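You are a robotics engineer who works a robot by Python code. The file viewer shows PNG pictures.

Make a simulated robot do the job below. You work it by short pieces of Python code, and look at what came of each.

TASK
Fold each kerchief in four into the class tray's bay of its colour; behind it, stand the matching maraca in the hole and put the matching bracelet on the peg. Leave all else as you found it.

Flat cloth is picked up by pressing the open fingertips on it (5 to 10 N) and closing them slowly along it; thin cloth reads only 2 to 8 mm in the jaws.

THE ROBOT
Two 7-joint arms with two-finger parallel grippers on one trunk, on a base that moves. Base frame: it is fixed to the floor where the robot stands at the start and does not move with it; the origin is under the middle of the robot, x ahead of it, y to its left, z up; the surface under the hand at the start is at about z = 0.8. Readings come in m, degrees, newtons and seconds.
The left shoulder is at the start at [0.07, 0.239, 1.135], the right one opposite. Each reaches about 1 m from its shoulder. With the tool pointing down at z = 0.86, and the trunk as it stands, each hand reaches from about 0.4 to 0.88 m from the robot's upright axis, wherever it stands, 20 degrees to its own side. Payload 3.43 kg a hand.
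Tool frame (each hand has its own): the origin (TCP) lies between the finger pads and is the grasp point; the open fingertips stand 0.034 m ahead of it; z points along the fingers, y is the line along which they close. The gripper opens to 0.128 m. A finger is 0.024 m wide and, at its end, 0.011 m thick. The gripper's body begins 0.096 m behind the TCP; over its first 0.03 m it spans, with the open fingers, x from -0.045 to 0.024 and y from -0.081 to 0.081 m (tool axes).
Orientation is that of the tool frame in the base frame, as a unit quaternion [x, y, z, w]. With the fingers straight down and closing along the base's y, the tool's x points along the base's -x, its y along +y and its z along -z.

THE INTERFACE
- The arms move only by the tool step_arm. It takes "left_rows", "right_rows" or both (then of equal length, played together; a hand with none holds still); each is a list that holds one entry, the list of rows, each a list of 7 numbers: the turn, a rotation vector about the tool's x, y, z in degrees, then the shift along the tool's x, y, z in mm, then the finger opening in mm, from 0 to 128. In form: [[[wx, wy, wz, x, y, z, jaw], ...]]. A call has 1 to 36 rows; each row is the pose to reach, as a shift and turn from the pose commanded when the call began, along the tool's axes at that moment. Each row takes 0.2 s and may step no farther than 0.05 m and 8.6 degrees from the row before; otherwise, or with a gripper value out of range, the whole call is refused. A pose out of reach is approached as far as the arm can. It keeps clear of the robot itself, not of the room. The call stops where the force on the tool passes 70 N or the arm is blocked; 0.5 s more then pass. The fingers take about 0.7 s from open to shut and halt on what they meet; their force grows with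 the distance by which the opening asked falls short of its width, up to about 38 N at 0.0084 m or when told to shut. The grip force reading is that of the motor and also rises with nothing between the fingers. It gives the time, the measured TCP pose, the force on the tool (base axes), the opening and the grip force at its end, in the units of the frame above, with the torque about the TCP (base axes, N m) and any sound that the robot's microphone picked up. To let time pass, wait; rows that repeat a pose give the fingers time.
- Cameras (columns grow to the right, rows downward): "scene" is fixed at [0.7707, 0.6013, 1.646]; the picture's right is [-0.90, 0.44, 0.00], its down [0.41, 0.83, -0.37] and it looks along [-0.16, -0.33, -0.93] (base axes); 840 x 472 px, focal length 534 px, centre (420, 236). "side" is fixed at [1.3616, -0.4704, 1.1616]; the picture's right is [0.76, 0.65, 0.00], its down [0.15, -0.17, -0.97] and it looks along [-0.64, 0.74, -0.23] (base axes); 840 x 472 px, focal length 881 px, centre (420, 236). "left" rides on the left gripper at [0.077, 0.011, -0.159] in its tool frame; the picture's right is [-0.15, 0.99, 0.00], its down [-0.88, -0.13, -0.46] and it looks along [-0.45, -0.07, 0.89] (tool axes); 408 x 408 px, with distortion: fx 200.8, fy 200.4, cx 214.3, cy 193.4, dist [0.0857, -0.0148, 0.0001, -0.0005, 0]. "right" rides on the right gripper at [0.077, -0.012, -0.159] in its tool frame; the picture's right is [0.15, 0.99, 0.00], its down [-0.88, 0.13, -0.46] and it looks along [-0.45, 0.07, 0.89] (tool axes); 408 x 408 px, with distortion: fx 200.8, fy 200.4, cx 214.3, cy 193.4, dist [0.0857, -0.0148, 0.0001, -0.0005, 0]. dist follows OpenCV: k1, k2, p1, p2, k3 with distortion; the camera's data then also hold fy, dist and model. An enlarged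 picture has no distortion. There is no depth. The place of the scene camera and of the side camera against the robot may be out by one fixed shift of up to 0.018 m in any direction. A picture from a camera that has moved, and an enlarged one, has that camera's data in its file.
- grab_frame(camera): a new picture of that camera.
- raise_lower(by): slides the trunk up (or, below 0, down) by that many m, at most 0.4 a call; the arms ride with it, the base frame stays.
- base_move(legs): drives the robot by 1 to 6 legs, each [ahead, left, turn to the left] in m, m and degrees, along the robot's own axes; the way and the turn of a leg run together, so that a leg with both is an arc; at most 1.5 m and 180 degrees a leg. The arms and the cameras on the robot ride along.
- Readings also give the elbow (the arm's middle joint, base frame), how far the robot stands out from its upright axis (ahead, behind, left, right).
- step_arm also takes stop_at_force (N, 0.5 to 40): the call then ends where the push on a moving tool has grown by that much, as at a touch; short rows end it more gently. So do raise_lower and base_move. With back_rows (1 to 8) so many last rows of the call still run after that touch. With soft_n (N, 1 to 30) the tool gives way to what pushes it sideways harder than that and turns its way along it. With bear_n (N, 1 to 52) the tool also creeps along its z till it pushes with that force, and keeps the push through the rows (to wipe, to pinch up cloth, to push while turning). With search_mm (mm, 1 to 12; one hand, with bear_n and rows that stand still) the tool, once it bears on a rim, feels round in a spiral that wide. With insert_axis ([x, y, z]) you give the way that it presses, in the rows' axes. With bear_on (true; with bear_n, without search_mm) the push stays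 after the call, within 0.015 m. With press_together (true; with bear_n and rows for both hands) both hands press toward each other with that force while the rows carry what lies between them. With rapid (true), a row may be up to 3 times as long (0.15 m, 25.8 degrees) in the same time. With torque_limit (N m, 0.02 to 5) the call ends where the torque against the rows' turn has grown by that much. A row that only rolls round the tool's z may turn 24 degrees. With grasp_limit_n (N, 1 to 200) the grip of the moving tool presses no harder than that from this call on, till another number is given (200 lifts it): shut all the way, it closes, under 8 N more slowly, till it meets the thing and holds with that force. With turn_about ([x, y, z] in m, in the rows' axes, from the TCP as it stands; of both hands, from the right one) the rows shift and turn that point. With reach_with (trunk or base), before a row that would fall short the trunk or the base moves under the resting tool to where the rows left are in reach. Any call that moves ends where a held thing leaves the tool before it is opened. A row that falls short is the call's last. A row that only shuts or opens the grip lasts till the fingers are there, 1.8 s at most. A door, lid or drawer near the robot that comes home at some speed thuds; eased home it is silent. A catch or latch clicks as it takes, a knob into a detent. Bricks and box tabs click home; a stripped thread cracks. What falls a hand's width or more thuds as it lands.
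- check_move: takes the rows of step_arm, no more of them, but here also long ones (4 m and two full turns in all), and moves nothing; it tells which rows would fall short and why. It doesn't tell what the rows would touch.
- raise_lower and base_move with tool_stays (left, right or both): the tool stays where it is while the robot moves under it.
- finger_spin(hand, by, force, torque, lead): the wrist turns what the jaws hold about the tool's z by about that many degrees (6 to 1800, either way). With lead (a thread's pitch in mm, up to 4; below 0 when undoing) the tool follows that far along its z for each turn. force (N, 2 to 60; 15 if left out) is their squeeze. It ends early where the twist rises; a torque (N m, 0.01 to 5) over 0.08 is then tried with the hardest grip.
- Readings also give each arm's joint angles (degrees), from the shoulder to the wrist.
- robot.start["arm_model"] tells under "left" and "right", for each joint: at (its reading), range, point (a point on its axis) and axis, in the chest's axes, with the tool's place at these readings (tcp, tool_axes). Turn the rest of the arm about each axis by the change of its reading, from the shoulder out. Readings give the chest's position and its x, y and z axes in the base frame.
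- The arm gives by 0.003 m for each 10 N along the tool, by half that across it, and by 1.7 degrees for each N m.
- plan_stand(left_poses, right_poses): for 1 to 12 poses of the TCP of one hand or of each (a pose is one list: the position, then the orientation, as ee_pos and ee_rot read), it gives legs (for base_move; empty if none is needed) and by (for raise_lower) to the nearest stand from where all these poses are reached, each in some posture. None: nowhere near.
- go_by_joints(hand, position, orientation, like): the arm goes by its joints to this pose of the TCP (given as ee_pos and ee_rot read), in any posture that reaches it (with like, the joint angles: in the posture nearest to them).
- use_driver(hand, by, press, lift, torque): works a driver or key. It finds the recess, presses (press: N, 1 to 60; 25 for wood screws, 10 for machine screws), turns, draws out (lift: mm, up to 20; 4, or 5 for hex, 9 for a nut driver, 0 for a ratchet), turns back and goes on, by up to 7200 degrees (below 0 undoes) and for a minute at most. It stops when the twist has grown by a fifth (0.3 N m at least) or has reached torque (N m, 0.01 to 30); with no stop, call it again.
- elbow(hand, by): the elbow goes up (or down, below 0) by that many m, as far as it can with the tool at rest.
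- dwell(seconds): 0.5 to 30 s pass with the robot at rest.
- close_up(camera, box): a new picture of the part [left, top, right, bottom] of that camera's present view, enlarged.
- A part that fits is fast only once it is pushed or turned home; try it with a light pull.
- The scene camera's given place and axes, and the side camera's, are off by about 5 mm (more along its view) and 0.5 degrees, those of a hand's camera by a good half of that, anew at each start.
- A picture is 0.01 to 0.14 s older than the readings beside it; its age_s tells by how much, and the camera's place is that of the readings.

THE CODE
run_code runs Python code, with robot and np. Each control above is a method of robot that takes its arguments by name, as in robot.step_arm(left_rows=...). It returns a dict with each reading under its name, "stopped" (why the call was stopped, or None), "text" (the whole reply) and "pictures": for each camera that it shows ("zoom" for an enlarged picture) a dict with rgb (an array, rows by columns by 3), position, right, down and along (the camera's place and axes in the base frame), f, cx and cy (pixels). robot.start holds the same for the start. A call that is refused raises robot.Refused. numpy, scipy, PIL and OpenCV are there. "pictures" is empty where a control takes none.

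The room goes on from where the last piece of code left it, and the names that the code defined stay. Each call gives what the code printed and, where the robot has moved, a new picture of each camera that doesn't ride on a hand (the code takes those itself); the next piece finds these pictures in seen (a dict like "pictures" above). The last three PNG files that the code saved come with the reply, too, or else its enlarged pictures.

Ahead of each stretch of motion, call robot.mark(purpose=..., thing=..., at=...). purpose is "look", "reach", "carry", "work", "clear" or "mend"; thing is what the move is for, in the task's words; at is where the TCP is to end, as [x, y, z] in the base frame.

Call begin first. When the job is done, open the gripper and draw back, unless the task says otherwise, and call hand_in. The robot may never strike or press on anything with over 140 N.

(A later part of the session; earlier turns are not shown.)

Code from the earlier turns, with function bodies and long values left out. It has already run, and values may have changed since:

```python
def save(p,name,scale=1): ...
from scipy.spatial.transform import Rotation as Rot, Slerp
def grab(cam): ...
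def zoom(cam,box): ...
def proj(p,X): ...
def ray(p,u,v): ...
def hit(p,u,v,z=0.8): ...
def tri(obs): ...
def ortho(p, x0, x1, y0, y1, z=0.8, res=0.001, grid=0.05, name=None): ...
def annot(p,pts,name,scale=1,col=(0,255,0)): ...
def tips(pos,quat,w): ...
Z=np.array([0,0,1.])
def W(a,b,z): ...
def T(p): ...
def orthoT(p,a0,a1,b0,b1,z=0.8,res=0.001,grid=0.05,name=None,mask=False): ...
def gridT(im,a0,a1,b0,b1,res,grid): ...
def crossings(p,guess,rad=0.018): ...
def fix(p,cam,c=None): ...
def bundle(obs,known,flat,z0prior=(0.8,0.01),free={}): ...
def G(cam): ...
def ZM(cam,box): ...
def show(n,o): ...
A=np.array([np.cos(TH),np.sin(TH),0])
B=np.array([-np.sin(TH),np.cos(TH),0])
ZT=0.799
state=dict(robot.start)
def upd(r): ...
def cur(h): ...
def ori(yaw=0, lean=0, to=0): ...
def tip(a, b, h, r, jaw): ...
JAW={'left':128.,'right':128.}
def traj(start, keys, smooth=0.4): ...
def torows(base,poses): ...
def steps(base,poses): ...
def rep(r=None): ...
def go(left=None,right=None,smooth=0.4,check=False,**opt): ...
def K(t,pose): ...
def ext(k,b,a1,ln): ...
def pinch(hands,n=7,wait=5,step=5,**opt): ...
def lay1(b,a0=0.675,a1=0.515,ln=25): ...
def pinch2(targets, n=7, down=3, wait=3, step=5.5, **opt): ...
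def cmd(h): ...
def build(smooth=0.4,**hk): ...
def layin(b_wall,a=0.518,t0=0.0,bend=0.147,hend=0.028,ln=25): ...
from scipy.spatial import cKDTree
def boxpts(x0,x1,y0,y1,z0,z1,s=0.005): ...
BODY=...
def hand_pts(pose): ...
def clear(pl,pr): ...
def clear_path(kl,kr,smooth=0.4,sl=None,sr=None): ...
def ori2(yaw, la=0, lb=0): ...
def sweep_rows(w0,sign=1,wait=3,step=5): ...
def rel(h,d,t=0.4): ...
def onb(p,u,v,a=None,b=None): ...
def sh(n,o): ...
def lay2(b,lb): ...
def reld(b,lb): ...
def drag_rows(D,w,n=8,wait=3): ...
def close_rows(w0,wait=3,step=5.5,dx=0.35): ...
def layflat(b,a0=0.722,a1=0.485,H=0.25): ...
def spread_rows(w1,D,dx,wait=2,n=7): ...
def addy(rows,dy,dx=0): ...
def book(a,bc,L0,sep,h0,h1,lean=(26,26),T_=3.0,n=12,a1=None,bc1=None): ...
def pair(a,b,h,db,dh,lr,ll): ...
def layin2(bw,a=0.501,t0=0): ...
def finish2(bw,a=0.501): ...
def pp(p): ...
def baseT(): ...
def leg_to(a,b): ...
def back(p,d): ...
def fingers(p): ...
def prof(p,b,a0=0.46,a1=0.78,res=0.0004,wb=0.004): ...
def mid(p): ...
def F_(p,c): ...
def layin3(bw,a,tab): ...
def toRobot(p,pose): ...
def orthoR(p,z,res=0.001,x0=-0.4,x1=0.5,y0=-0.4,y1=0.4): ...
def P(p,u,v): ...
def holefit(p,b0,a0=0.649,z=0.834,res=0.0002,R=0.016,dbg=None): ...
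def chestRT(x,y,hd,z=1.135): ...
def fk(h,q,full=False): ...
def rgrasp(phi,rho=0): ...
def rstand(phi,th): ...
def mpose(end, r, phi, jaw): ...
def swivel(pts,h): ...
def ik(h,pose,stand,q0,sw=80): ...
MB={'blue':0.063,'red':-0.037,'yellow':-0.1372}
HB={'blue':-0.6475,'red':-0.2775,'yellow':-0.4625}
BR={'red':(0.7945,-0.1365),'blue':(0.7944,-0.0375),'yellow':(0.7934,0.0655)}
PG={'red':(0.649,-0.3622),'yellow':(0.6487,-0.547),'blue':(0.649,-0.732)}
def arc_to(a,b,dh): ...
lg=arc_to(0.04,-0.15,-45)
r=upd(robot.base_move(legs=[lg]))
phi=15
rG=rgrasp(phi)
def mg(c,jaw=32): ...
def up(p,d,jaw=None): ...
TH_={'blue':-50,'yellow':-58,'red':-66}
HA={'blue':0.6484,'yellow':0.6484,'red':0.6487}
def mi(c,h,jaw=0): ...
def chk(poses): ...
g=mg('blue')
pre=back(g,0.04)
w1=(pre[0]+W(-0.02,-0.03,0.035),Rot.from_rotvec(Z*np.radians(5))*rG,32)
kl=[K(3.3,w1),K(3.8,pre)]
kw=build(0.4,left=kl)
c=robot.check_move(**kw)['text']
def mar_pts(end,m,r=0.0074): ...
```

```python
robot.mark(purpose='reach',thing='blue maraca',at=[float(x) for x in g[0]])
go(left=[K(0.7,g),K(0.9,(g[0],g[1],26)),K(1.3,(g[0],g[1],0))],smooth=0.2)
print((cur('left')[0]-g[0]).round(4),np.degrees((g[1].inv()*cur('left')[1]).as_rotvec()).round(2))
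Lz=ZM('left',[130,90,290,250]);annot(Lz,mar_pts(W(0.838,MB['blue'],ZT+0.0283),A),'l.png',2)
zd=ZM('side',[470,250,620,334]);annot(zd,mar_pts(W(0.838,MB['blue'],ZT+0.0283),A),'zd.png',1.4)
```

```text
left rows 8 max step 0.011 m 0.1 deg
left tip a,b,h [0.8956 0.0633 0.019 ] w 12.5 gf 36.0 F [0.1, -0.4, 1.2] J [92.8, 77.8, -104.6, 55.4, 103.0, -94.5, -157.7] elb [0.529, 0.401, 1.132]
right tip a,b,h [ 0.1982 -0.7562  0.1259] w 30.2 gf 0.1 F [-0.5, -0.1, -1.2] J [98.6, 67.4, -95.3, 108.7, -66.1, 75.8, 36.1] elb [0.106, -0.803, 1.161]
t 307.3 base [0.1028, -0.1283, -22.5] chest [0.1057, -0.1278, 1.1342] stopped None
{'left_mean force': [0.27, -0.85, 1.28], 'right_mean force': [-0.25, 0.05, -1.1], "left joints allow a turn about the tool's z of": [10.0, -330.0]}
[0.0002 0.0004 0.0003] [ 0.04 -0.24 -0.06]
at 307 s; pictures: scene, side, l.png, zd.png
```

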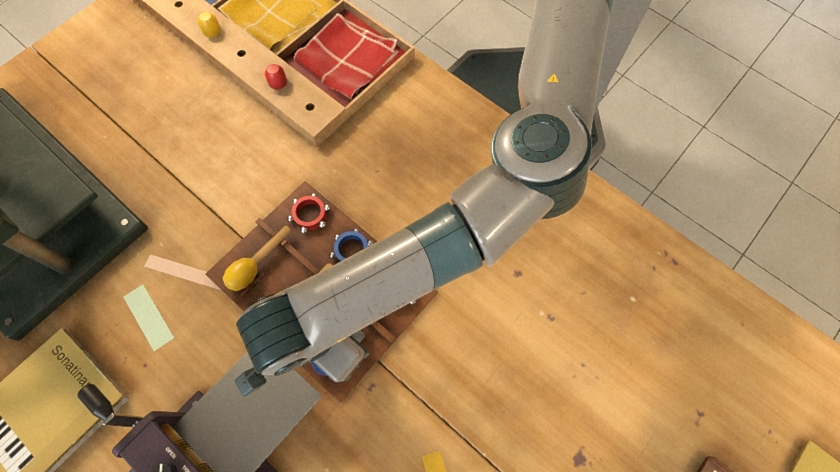

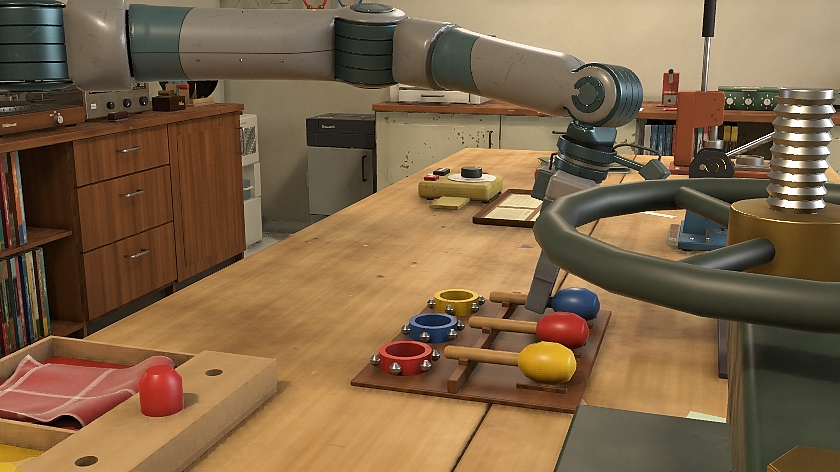

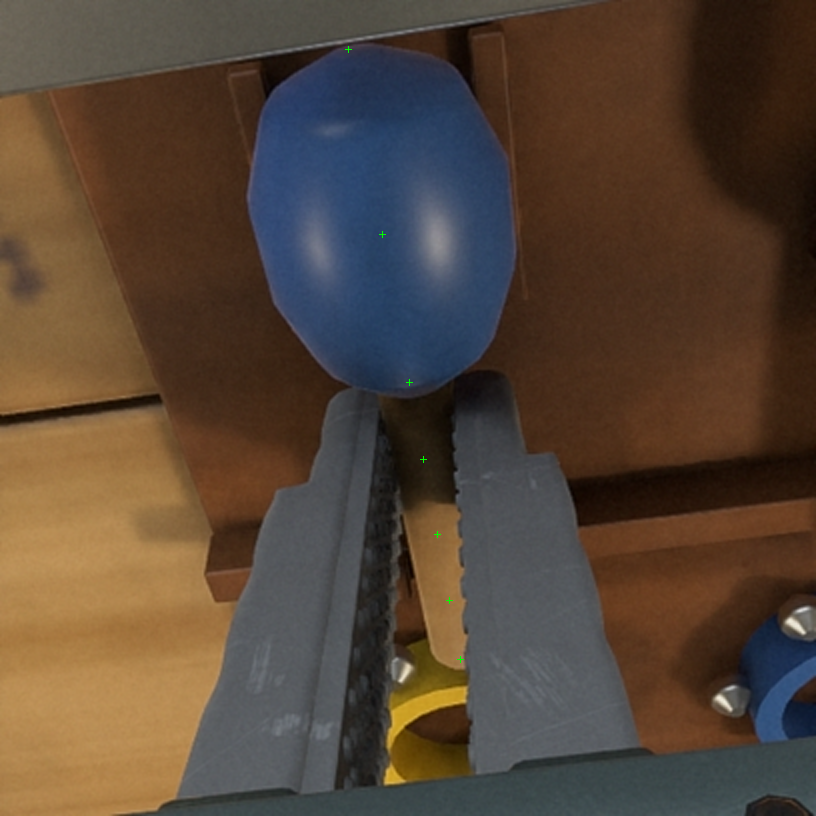

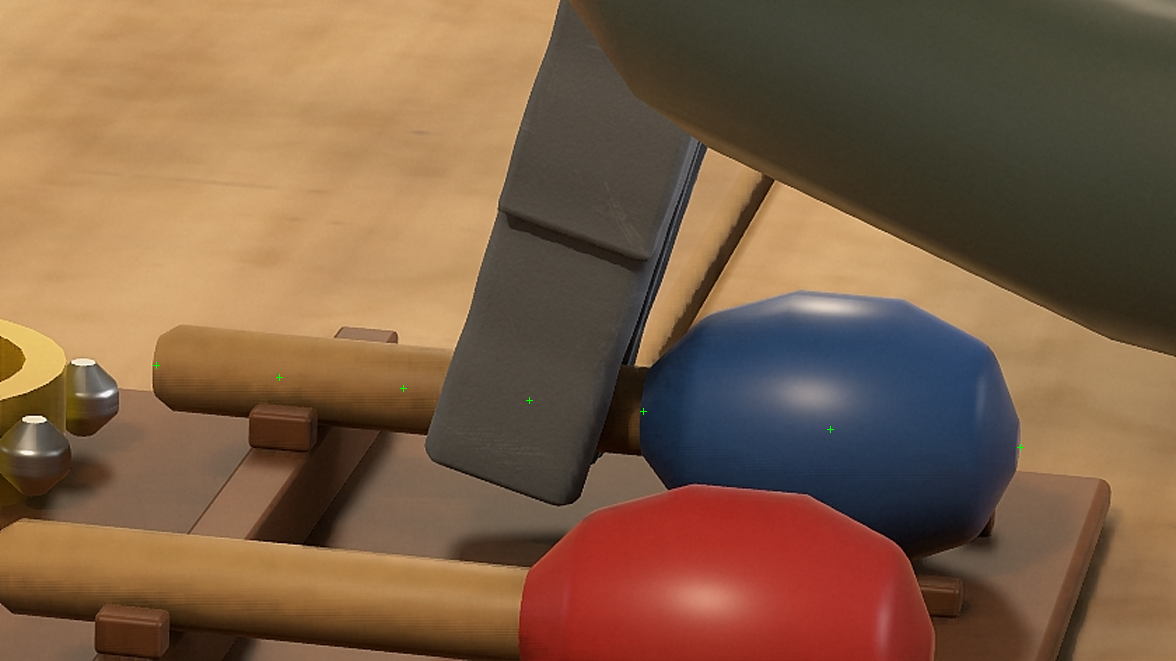

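```python
def inhand(c):
    p,r,_=cur('left');return r.inv().apply(W(0.838,MB[c],ZT+0.0285)-p),r.inv().apply(A)
IH=inhand('blue');print(IH)
def mi2(c,h,da=0,db=0,jaw=0):
    r=rstand(phi,TH_[c]);m=r.apply(IH[1]);ax=np.cross(m,Z);r=Rot.from_rotvec(ax)*r
    return (W(HA[c]+da,HB[c]+db,ZT+h)-r.apply(IH[0]),r,jaw)
def carry_keys(c,T_):
    p0=cmd('left');lift=(p0[0]+W(0.004,0,0.06),p0[1],0)
    hi=mi2(c,0.092,0.004,0.012)
    return [K(0.5,lift),K(0.5+T_,hi),K(1.1+T_,mi2(c,0.043))]
def sim(keys,smooth=0.4):
    a0,b0,hd=baseT();q=np.array(state['left_joint angles']);out=[]
    for i,p in enumerate(traj(cmd('left'),keys,smooth)):
        q,e,P_,sw=ik('left',p,(a0,b0,hd-23,state['chest position'][2]),q)
        Fp,Bp=hand_pts(p);end=T(p[0]+p[1].apply(IH[0]))-[0,0,ZT]
        if i%2==0: print(i+1,q.round(0),'e%.1f sw%.0f'%(e,sw),'elb',(P_[3]-[0,0,ZT]).round(2),'wr',(P_[5]-[0,0,ZT]).round(2),'end',end.round(3),'body low %.3f'%(Bp[:,2].min()-ZT))
kl=carry_keys('blue',3.1)
print(robot.check_move(**build(0.4,left=kl))['text']);sim(kl)
```

```text
(array([-0.05807574,  0.00027307,  0.03997085]), array([ 9.64834674e-01,  7.53416001e-04, -2.62856395e-01]))
left rows 23 max step 0.047 m 6.5 deg
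every row is in reach
1 [  92.   77. -102.   53.  102.  -96. -159.] e0.0 sw80 elb [0.64 0.15 0.33] wr [0.97 0.06 0.29] end [0.838 0.063 0.035] body low 0.145
3 [ 105.   77. -114.   55.  104.  -98. -158.] e0.0 sw80 elb [0.64 0.16 0.35] wr [0.97 0.06 0.33] end [0.84  0.059 0.074] body low 0.185
5 [ 129.   80. -136.   74.  105.  -89. -148.] e0.0 sw80 elb [0.62 0.19 0.38] wr [0.91 0.01 0.35] end [ 0.82  -0.     0.084] body low 0.204
7 [ 141.   81. -146.   94.   99.  -76. -135.] e0.0 sw81 elb [0.62 0.2  0.39] wr [ 0.83 -0.06  0.36] end [ 0.792 -0.086  0.078] body low 0.207
9 [ 137.   78. -142.  109.   88.  -65. -122.] e0.0 sw80 elb [0.62 0.18 0.39] wr [ 0.76 -0.12  0.35] end [ 0.767 -0.174  0.075] body low 0.201
11 [ 120.   74. -125.  119.   71.  -61. -106.] e0.0 sw80 elb [0.64 0.14 0.39] wr [ 0.69 -0.19  0.34] end [ 0.743 -0.264  0.073] body low 0.194
13 [ 106.   66. -112.  125.   51.  -63.  -91.] e0.0 sw80 elb [0.67 0.08 0.38] wr [ 0.63 -0.25  0.32] end [ 0.721 -0.355  0.073] body low 0.184
15 [  97.   55. -107.  126.   33.  -69.  -82.] e0.0 sw80 elb [ 0.69 -0.    0.36] wr [ 0.57 -0.31  0.29] end [ 0.698 -0.447  0.077] body low 0.169
17 [  91.   44. -105.  123.   17.  -74.  -78.] e0.0 sw80 elb [ 0.69 -0.09  0.33] wr [ 0.53 -0.38  0.26] end [ 0.676 -0.541  0.083] body low 0.155
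19 [  88.   34. -105.  116.    5.  -76.  -78.] e0.0 sw80 elb [ 0.67 -0.16  0.31] wr [ 0.5  -0.43  0.22] end [ 0.655 -0.623  0.086] body low 0.139
21 [  84.   31. -106.  112.    0.  -76.  -77.] e0.0 sw80 elb [ 0.67 -0.18  0.29] wr [ 0.49 -0.45  0.19] end [ 0.65  -0.644  0.059] body low 0.109
23 [  83.   30. -107.  110.   -1.  -75.  -76.] e0.0 sw80 elb [ 0.66 -0.19  0.28] wr [ 0.49 -0.46  0.17] end [ 0.648 -0.648  0.043] body low 0.092
at 307 s; pictures: scene, side
```

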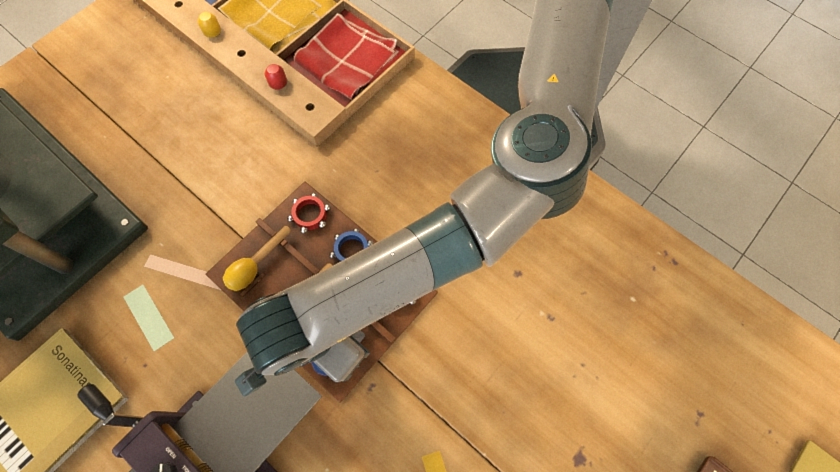

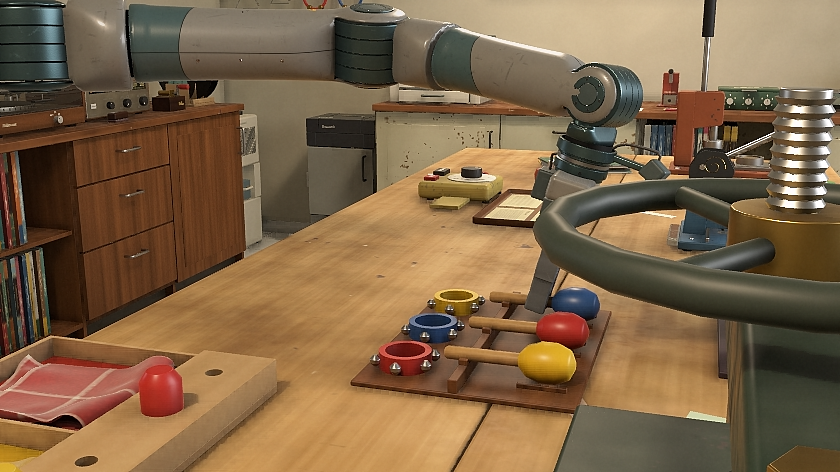

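```python
def carry_keys(c,T_,lift_=0.075,hh=0.098):
    p0=cmd('left');lift=(p0[0]+W(0.002,0,lift_),p0[1],0)
    hi=mi2(c,hh,0.004,0.012)
    return [K(0.55,lift),K(0.55+T_,hi),K(1.2+T_,mi2(c,0.042))]
kl=carry_keys('blue',3.15)
robot.mark(purpose='carry',thing='blue maraca',at=[float(x) for x in mi2('blue',0.005)[0]])
go(left=kl)
def endnow():
    p,r,_=cur('left');return p+r.apply(IH[0]),r.apply(IH[1])
def circ(c_,r_,n=12): return np.array([c_+r_*(np.cos(t)*A+np.sin(t)*B) for t in np.linspace(0,2*np.pi,n,endpoint=False)])
def lookins(c):
    e,m=endnow();print('end',(T(e)-[0,0,ZT]).round(4),'axis',T(m).round(4))
    hole=W(HA[c],HB[c],ZT+0.034);out={}
    for cam,half in(('left',35),('scene',35),('side',45),('right',35)):
        p=G(cam);d=hole-np.array(p['position'])
        if d@p['along']<0.02: continue
        u,v=proj(p,hole+Z*0.006)[0];H_,W_=p['rgb'].shape[:2]
        if not(0<u<W_ and -10<v<H_): continue
        hw=half*W_/H_;u=np.clip(u,hw,W_-hw);v=np.clip(v,half,H_-half)
        z=ZM(cam,[int(u-hw),int(v-half),int(u+hw),int(v+half)]);out[cam]=z
        annot(z,np.vstack([circ(hole,0.0083),circ(e+m*0.003,0.0074),[e]]),cam+'.png',2 if cam in('left','right') else 1.3)
    return out
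V=lookins('blue');print(V.keys())
```

```text
left rows 24 max step 0.047 m 6.4 deg
left tip a,b,h [ 0.654  -0.6544  0.0978] w 12.5 gf 35.6 F [5.6, -3.5, -2.9] J [82.5, 29.4, -107.1, 110.4, -2.2, -76.1, -76.1] elb [0.683, 0.089, 1.075]
right tip a,b,h [ 0.197  -0.7573  0.1253] w 30.2 gf 0.1 F [-0.3, -0.1, -1.1] J [98.5, 67.5, -95.3, 108.9, -66.1, 75.8, 36.1] elb [0.106, -0.803, 1.161]
t 313.3 base [0.1029, -0.1283, -22.5] chest [0.1057, -0.1302, 1.135] stopped None
{"left joints allow a turn about the tool's z of": [130.0, -260.0]}
end [ 0.6478 -0.6472  0.0402] axis [-0.0041 -0.0021  1.    ]
dict_keys(['left', 'scene'])
at 313 s; pictures: scene, side, left.png, scene.png
```

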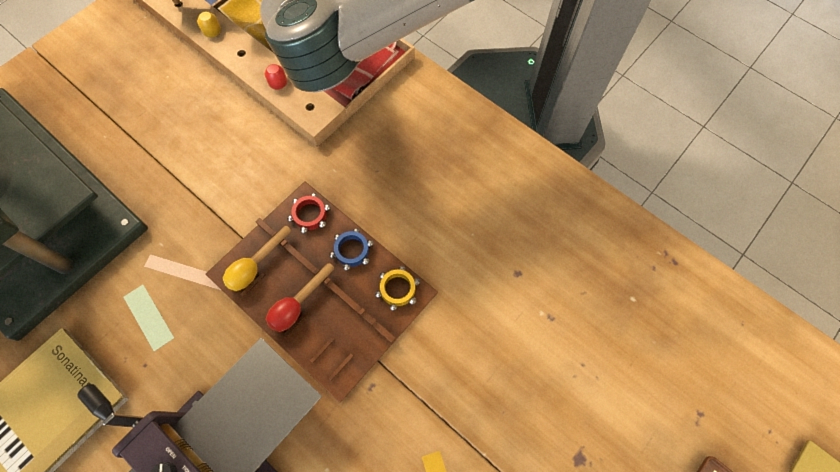

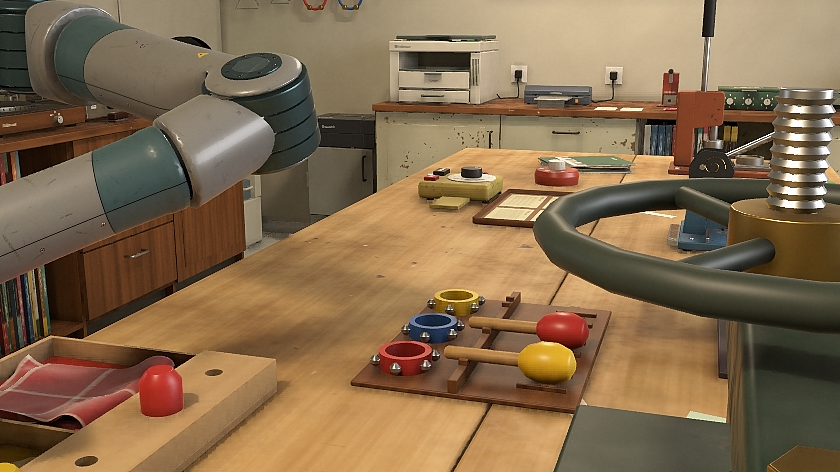

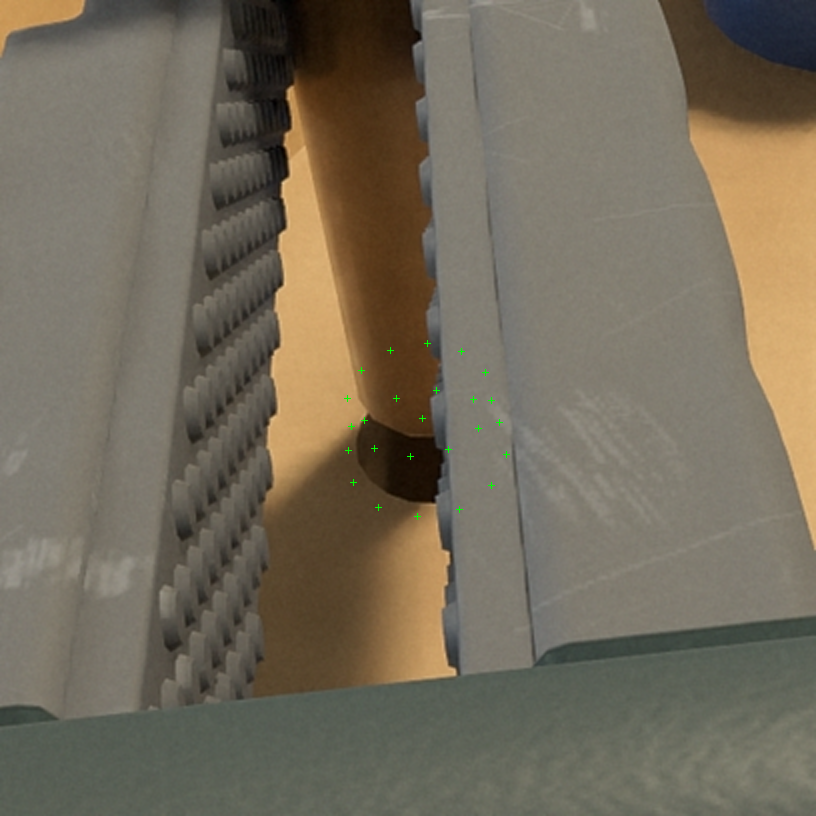

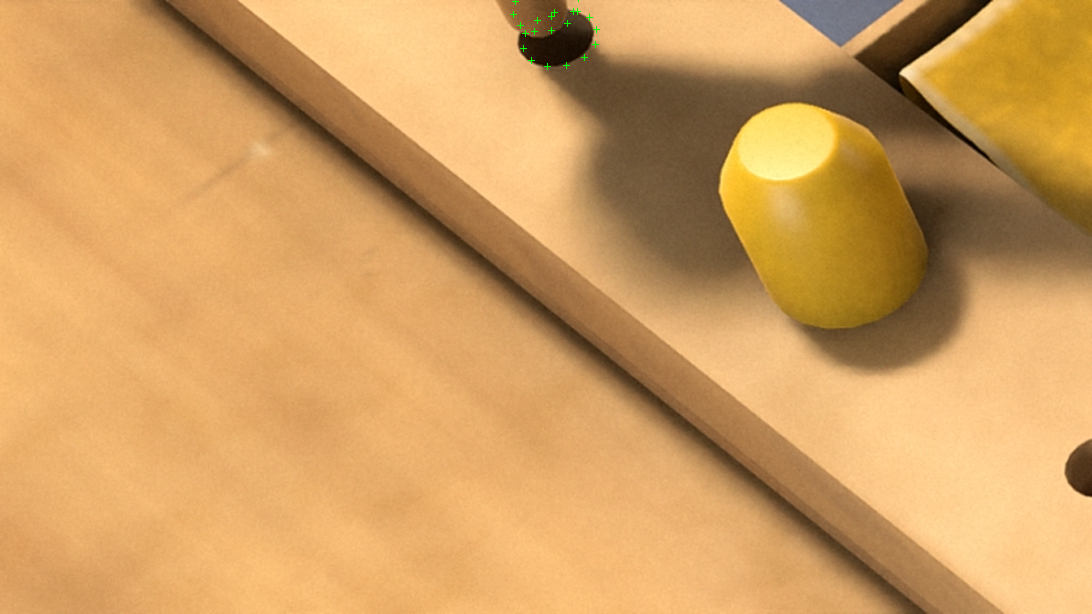

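```python
r=robot.grab_frame(camera='left');print(r['text'][:1500]);print({k:v for k,v in state.items() if 'torque' in k})
save(fix(r['pictures']['left'],'left'),'l.png',2);save(G('right'),'r.png',2)
```

```text
taken
{'left_torque': [-0.2, -0.1, 0.03], 'right_torque': [0.04, -0.09, -0.02]}
at 313 s; pictures: l.png, r.png
```

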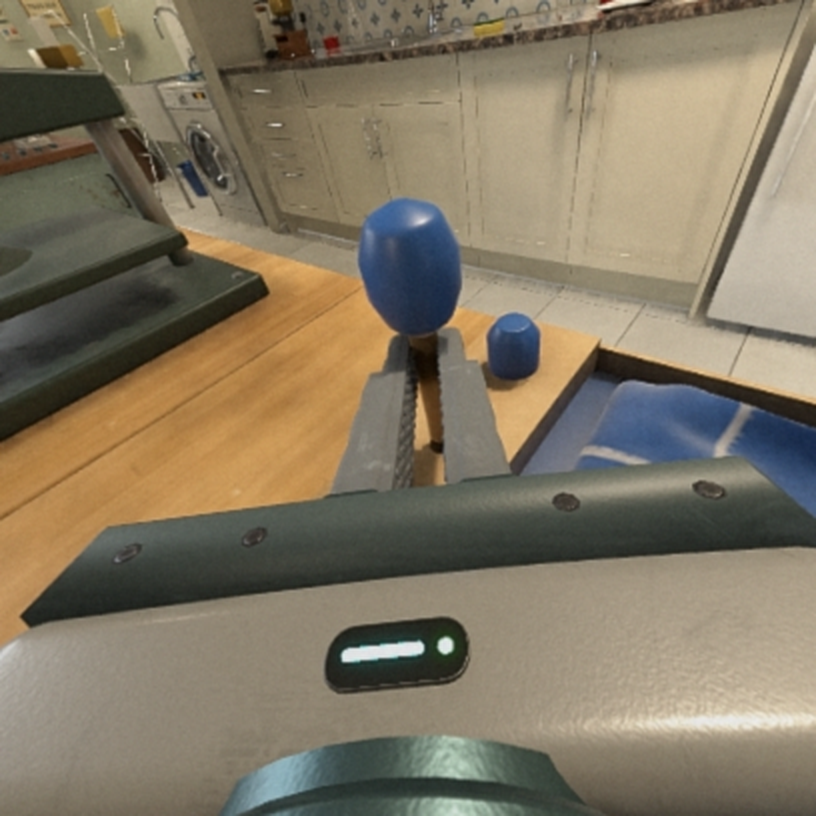

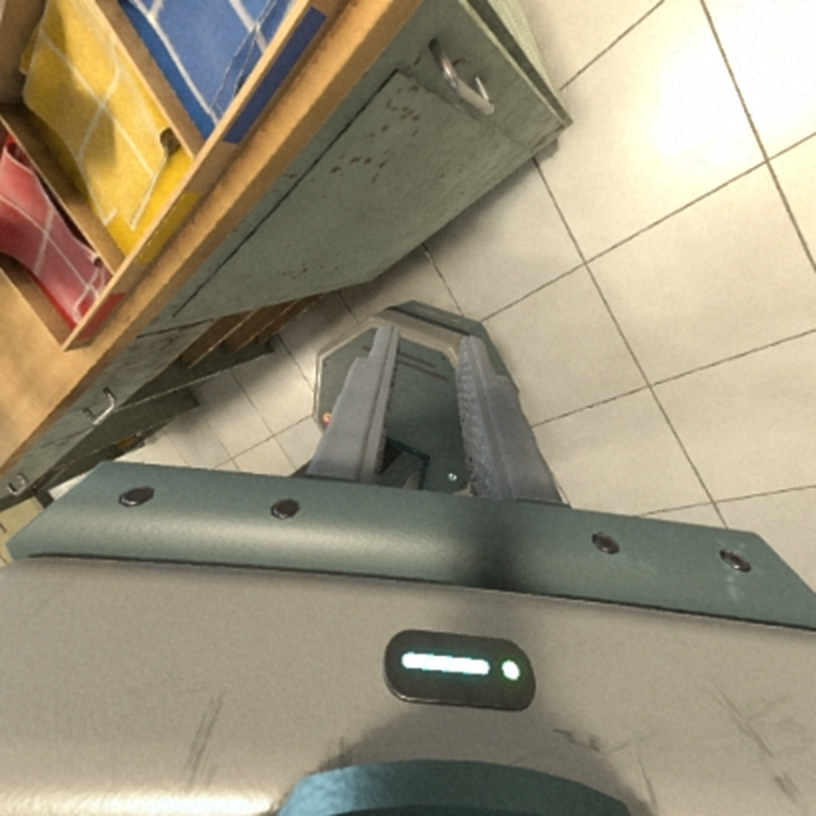

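```python
r=upd(robot.dwell(seconds=0.5));rep(r);print(state['left_torque'])
V=lookins('blue')
```

```text
left tip a,b,h [ 0.6541 -0.6543  0.0976] w 12.5 gf 36.0 F [6.1, -4.0, -2.4] J [82.5, 29.4, -107.1, 110.4, -2.2, -76.1, -76.1] elb [0.683, 0.089, 1.075]
right tip a,b,h [ 0.197  -0.7573  0.1252] w 30.2 gf 0.0 F [-0.4, 0.0, -1.2] J [98.5, 67.5, -95.3, 108.9, -66.1, 75.8, 36.1] elb [0.106, -0.803, 1.161]
t 313.8 base [0.1028, -0.1283, -22.5] chest [0.1058, -0.1303, 1.135] stopped None
{'left_mean force': [5.67, -3.69, -2.5], 'right_mean force': [-0.3, -0.06, -1.16]}
[-0.14, 0.01, 0.07]
end [ 0.648  -0.6471  0.04  ] axis [-0.0041 -0.0021  1.    ]
at 314 s; pictures: scene, side, left.png, scene.png
```

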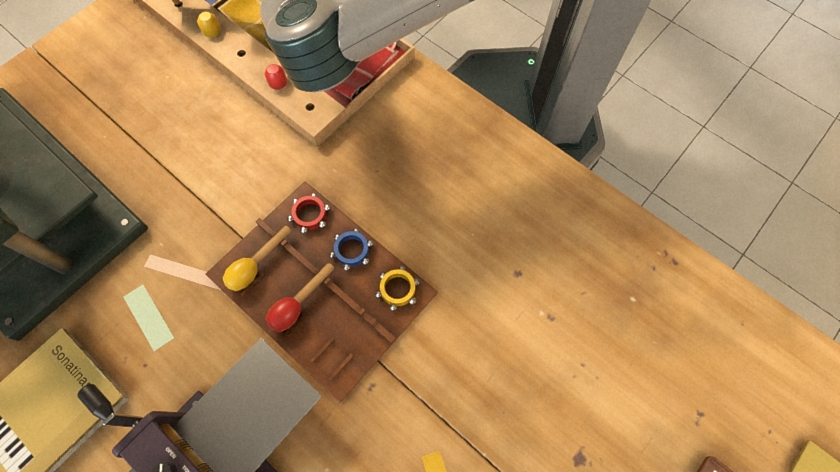

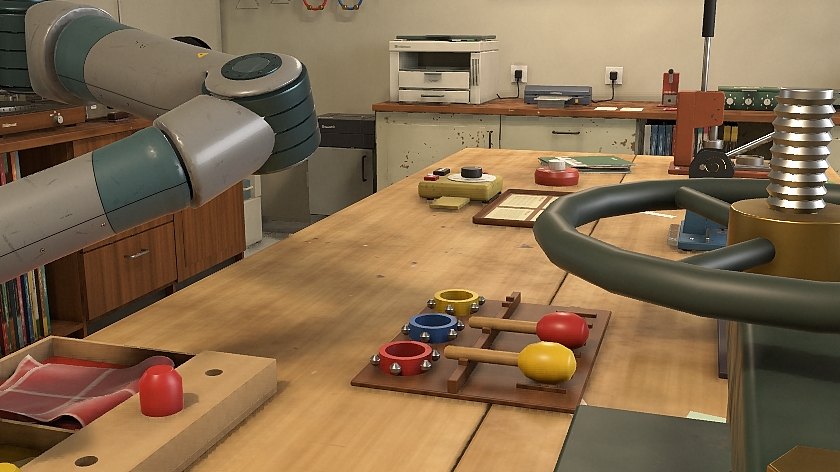

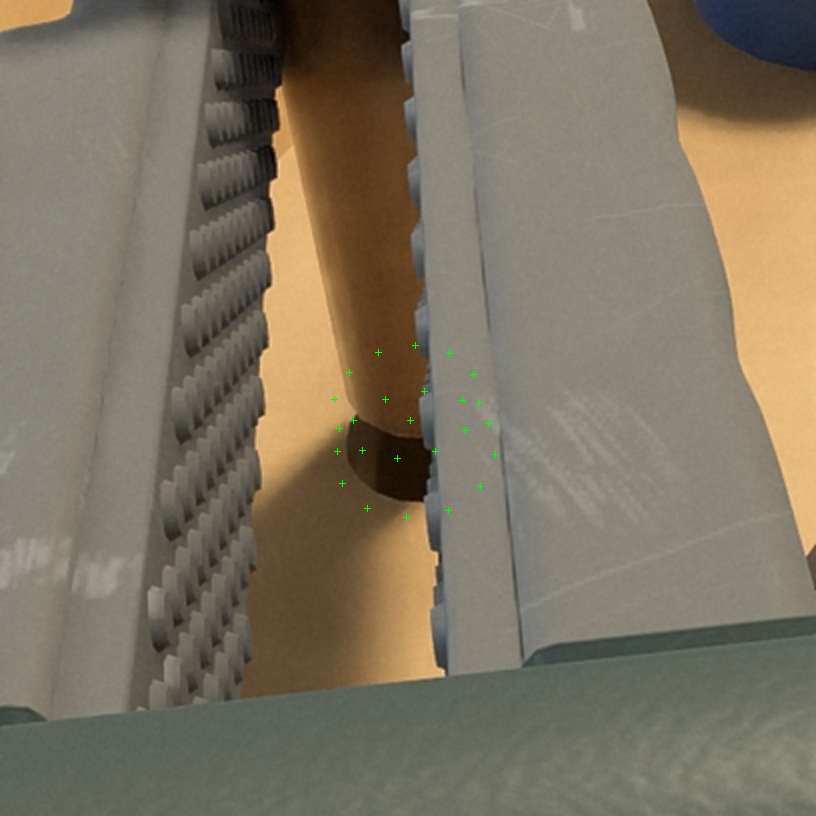

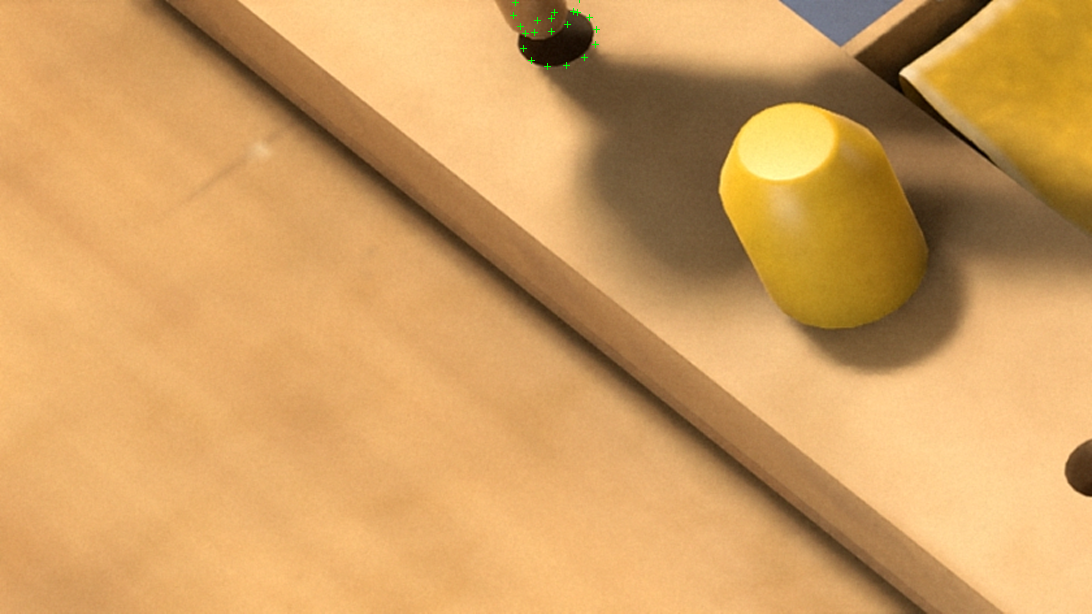

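```python
def insert(c,da=0,db=0,f=7,hb=0.0035):
    p0=cmd('left');r=p0[1]
    def at(h): return (W(HA[c]+da,HB[c]+db,ZT+h)-r.apply(IH[0]),r,0)
    robot.mark(purpose='carry',thing=c+' maraca',at=[float(x) for x in at(0.005)[0]])
    F0=np.array(state['left_wrist_force'])
    go(left=[K(0.3,at(0.036)),K(1.7,at(hb))],smooth=0.1,stop_at_force=f)
    e,m=endnow();print('end',(T(e)-[0,0,ZT]).round(4),'axis',T(m).round(4),'dF',T(np.array(state['left_wrist_force'])-F0).round(1))
insert('blue')
V=lookins('blue')
```

```text
left rows 9 max step 0.005 m 0.0 deg
left tip a,b,h [ 0.6542 -0.6543  0.0659] w 12.5 gf 35.6 F [5.5, -3.8, 0.8] J [79.1, 28.8, -107.9, 108.0, -6.4, -75.4, -74.4] elb [0.68, 0.086, 1.052]
right tip a,b,h [ 0.197  -0.7573  0.1251] w 30.2 gf 0.0 F [-0.2, -0.2, -1.2] J [98.5, 67.4, -95.3, 108.9, -66.1, 75.8, 36.1] elb [0.106, -0.803, 1.161]
t 316.5 base [0.1028, -0.1283, -22.5] chest [0.1054, -0.1301, 1.1349] stopped stopped in row 9 (left hand): the force on the tool changed by as much as was asked; the commanded pose now lies on the row's line, as far along as the tool got
{"left joints allow a turn about the tool's z of": [130.0, -260.0], 'stopped in row 9 (left hand)': "the force on the tool changed by as much as was asked; the commanded pose now lies on the row's line, as far along as the tool got"}
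end [ 0.6484 -0.6475  0.0083] axis [-0.0089  0.0035  1.    ] dF [-0.5  0.4  3.2]
end [ 0.6484 -0.6475  0.0083] axis [-0.0089  0.0035  1.    ]
at 317 s; pictures: scene, side, left.png, scene.png
```

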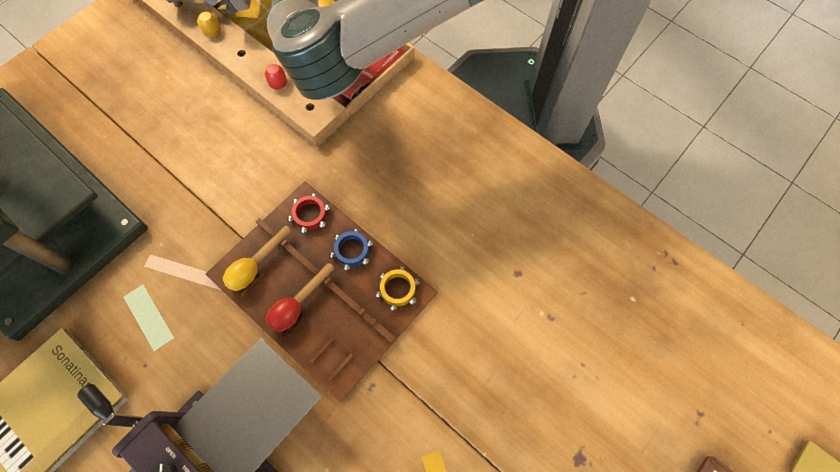

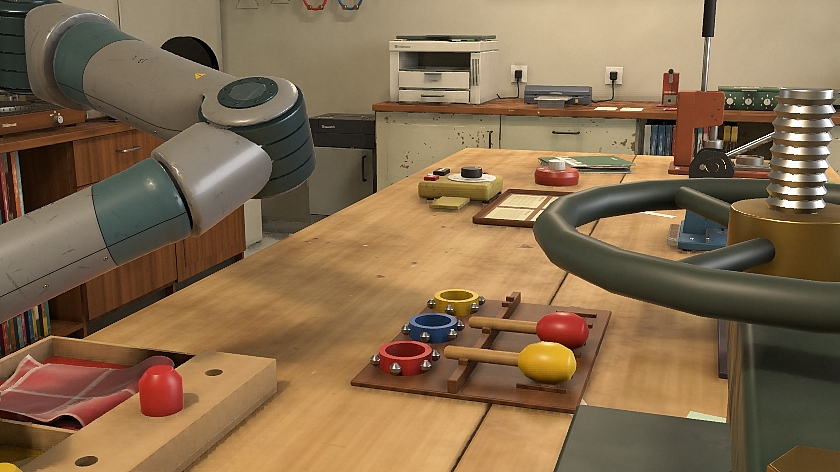

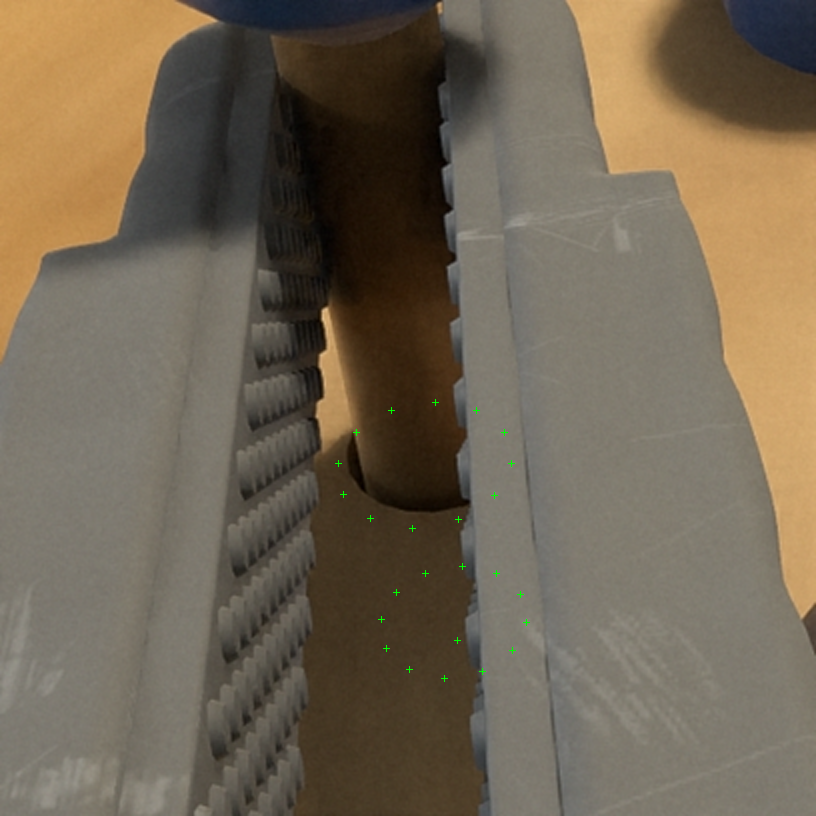

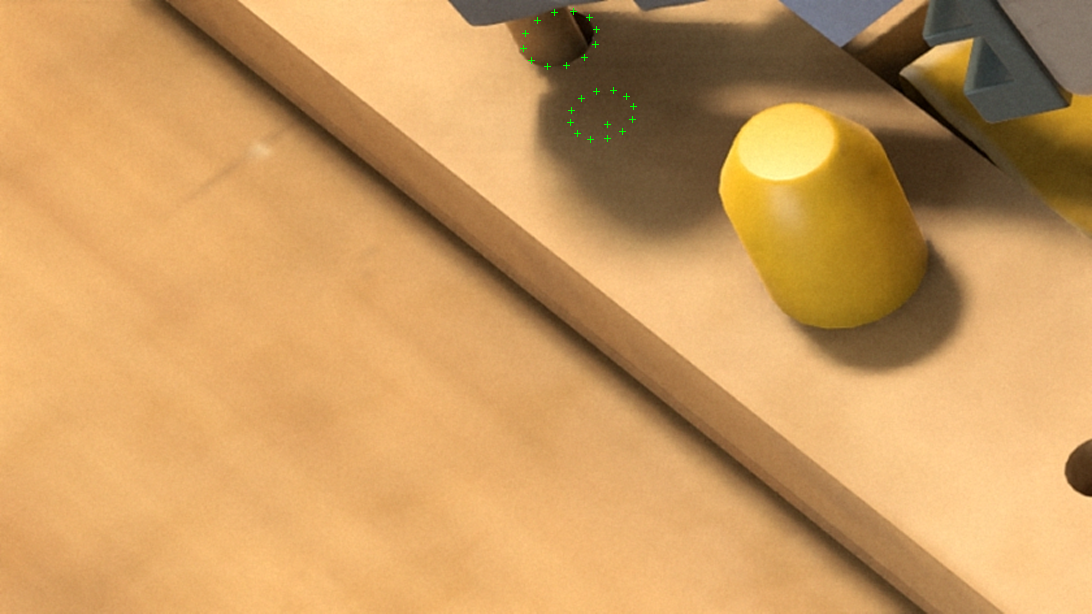

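```python
def cyl(c_,m,prof_,n=14):
    e1=np.cross(m,[0.3,0.5,0.8]);e1/=np.linalg.norm(e1);e2=np.cross(m,e1);out=[]
    ss=np.arange(prof_[0][0],prof_[-1][0]+1e-6,0.003);rs=np.interp(ss,[p[0] for p in prof_],[p[1] for p in prof_])
    for s_,r_ in zip(ss,rs):
        for t in np.linspace(0,2*np.pi,n*2,endpoint=False): out.append(c_+m*s_+r_*(np.cos(t)*e1+np.sin(t)*e2))
    return np.array(out)
MPROF=[(0,0.0074),(0.078,0.0074),(0.0785,0.009),(0.0845,0.016),(0.096,0.021),(0.107,0.023),(0.118,0.021),(0.13,0.016),(0.136,0.008),(0.138,0.001)]
PPROF=[(0,0.018),(0.028,0.018),(0.037,0.011),(0.039,0.002)]
RPROF=[(0,0.029),(0.004,0.029),(0.01,0.039),(0.016,0.029),(0.021,0.029)]
OB={}
for c in MB:
    OB['peg '+c]=cyl(W(*PG[c],ZT+0.034),Z,PPROF);OB['mar '+c]=cyl(W(0.838,MB[c],ZT+0.0285),A,MPROF);OB['ring '+c]=cyl(W(*BR[c],ZT+0.005),Z,RPROF)
OB['mar blue']=cyl(W(HA['blue'],HB['blue'],ZT+0.006),Z,MPROF)
OB['tray']=np.array([W(a,b,ZT+0.036) for a in np.arange(0.42,0.695,0.006) for b in np.arange(-0.79,-0.22,0.006)])
OB['plate']=np.array([W(a,b,ZT+0.072) for a in np.arange(0.99,1.12,0.006) for b in np.arange(-0.02,0.105,0.006)])
BODYW=np.vstack([BODY,boxpts(-0.045,0.024,-0.081,0.081,-0.126,-0.096)])
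def obcheck(keys,smooth=0.4,held=None,skip=(),start=None):
    ps=traj(start or cmd('left'),keys,smooth);ps2=[];prev=start or cmd('left')
    for p in ps:
        for s_ in(0.33,0.67,1): ps2.append((prev[0]+(p[0]-prev[0])*s_,prev[1]*Rot.from_rotvec((prev[1].inv()*p[1]).as_rotvec()*s_),prev[2]+(p[2]-prev[2])*s_))
        prev=p
    trees={k_:cKDTree(v) for k_,v in OB.items() if k_ not in skip};res={}
    for i,p in enumerate(ps2):
        Fp,_=hand_pts(p);parts={'fing':Fp,'body':p[0]+p[1].apply(BODYW)}
        if held is not None: parts['held']=p[0]+p[1].apply(held)
        for pn,pts in parts.items():
            for k_,t in trees.items():
                d=t.query(pts,distance_upper_bound=0.04)[0].min()
                if d<res.get((pn,k_),(0.04,0))[0]: res[(pn,k_)]=(round(float(d),3),round((i+1)/3,1))
    print(sorted([(v,k_) for k_,v in res.items()]))
def leave_to_maraca(c,T_):
    p0=cmd('left');o=(p0[0],p0[1],36)
    g=mg(c);pre=back(g,0.04);w1=(pre[0]+W(-0.02,-0.02,0.035),Rot.from_rotvec(Z*np.radians(3))*rG,32)
    return [K(0.15,o),K(0.35,o),K(0.85,back(o,0.05)),K(1.25,up(back(o,0.062),0.045)),K(1.25+T_,w1),K(1.7+T_,pre)]
kl=leave_to_maraca('yellow',2.6)
obcheck(kl,0.3);print(robot.check_move(**build(0.3,left=kl))['text'])
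```

```text
[((0.0, 0.3), ('fing', 'mar blue')), ((0.015, 23.0), ('fing', 'mar yellow')), ((0.017, 4.0), ('fing', 'peg yellow')), ((0.018, 0.3), ('fing', 'tray')), ((0.019, 0.3), ('body', 'tray')), ((0.031, 0.3), ('body', 'peg yellow'))]
left rows 23 max step 0.040 m 7.8 deg
every row is in reach
at 317 s; pictures: scene, side
```

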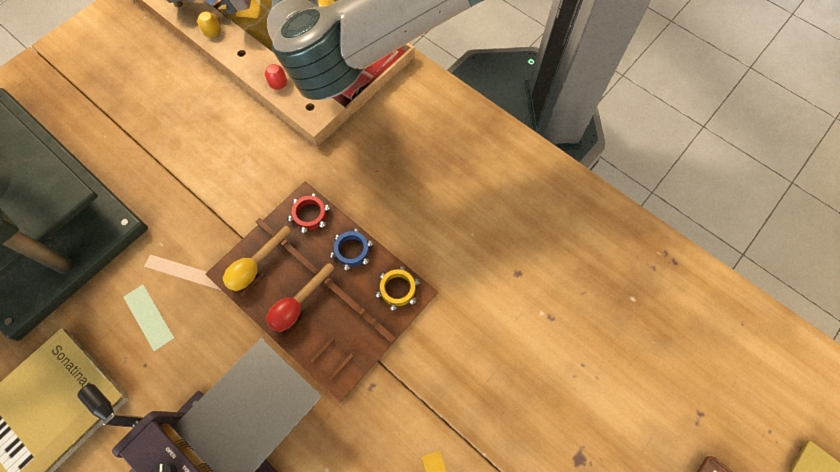

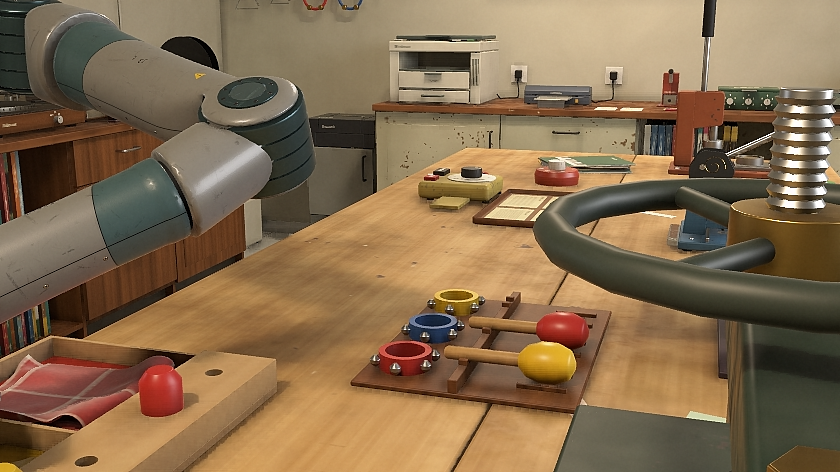

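```python
def release(c):
    p0=cmd('left');o=(p0[0],p0[1],36);JAW['left']=20.
    kl=[K(0.1,o),K(0.3,o),K(0.8,back(o,0.05))]
    robot.mark(purpose='clear',thing=c+' maraca',at=[float(x) for x in kl[-1][1]])
    go(left=kl,smooth=0.2)
def to_maraca(c,T_,run=True):
    o=cmd('left');g=mg(c);pre=back(g,0.04);w1=(pre[0]+W(-0.02,-0.02,0.035),Rot.from_rotvec(Z*np.radians(3))*rG,32)
    kl=[K(0.4,up(back(o,0.01),0.045)),K(0.4+T_,w1),K(0.85+T_,pre)]
    obcheck(kl);ck=robot.check_move(**build(0.4,left=kl))['text'];print(ck)
    if run and 'every row' in ck:
        robot.mark(purpose='reach',thing=c+' maraca',at=[float(x) for x in g[0]]);go(left=kl)
        Lz=ZM('left',[130,90,290,250]);annot(Lz,np.vstack([fingers(g),mar_pts(W(0.838,MB[c],ZT+0.0283),A)]),'l2.png',2)
release('blue')
save(G('left'),'l.png',1.6)
to_maraca('yellow',2.6)
```

```text
left rows 5 max step 0.020 m 0.0 deg
left tip a,b,h [ 0.6236 -0.6172  0.0784] w 36.5 gf 0.1 F [6.6, -3.4, -2.4] J [79.1, 31.0, -107.8, 117.5, -6.2, -82.6, -75.8] elb [0.679, 0.102, 1.053]
right tip a,b,h [ 0.1969 -0.7575  0.1252] w 30.2 gf 0.1 F [-0.2, -0.1, -1.2] J [98.5, 67.5, -95.3, 108.9, -66.1, 75.8, 36.1] elb [0.106, -0.803, 1.161]
t 318.3 base [0.1028, -0.1283, -22.5] chest [0.1056, -0.1302, 1.135] stopped None
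{"left joints allow a turn about the tool's z of": [130.0, -270.0]}
[((0.015, 19.7), ('fing', 'mar yellow')), ((0.018, 0.3), ('fing', 'peg yellow')), ((0.021, 0.7), ('fing', 'mar blue')), ((0.033, 0.3), ('fing', 'tray')), ((0.035, 0.3), ('body', 'tray'))]
left rows 20 max step 0.040 m 7.8 deg
every row is in reach
left rows 20 max step 0.040 m 7.8 deg
left tip a,b,h [ 0.9066 -0.1376  0.0548] w 33.4 gf 0.0 F [-0.1, -1.5, 1.0] J [92.5, 61.0, -98.2, 52.8, 103.9, -97.5, -142.6] elb [0.614, 0.308, 1.139]
right tip a,b,h [ 0.1979 -0.7564  0.1257] w 30.2 gf 0.1 F [-0.2, -0.3, -0.7] J [98.3, 67.5, -94.8, 108.8, -66.1, 76.2, 36.2] elb [0.106, -0.803, 1.159]
t 323.4 base [0.1028, -0.1283, -22.5] chest [0.1061, -0.1285, 1.1328] stopped None
{"left joints allow a turn about the tool's z of": [30.0, -320.0]}
at 323 s; pictures: scene, side, l.png, l2.png
```

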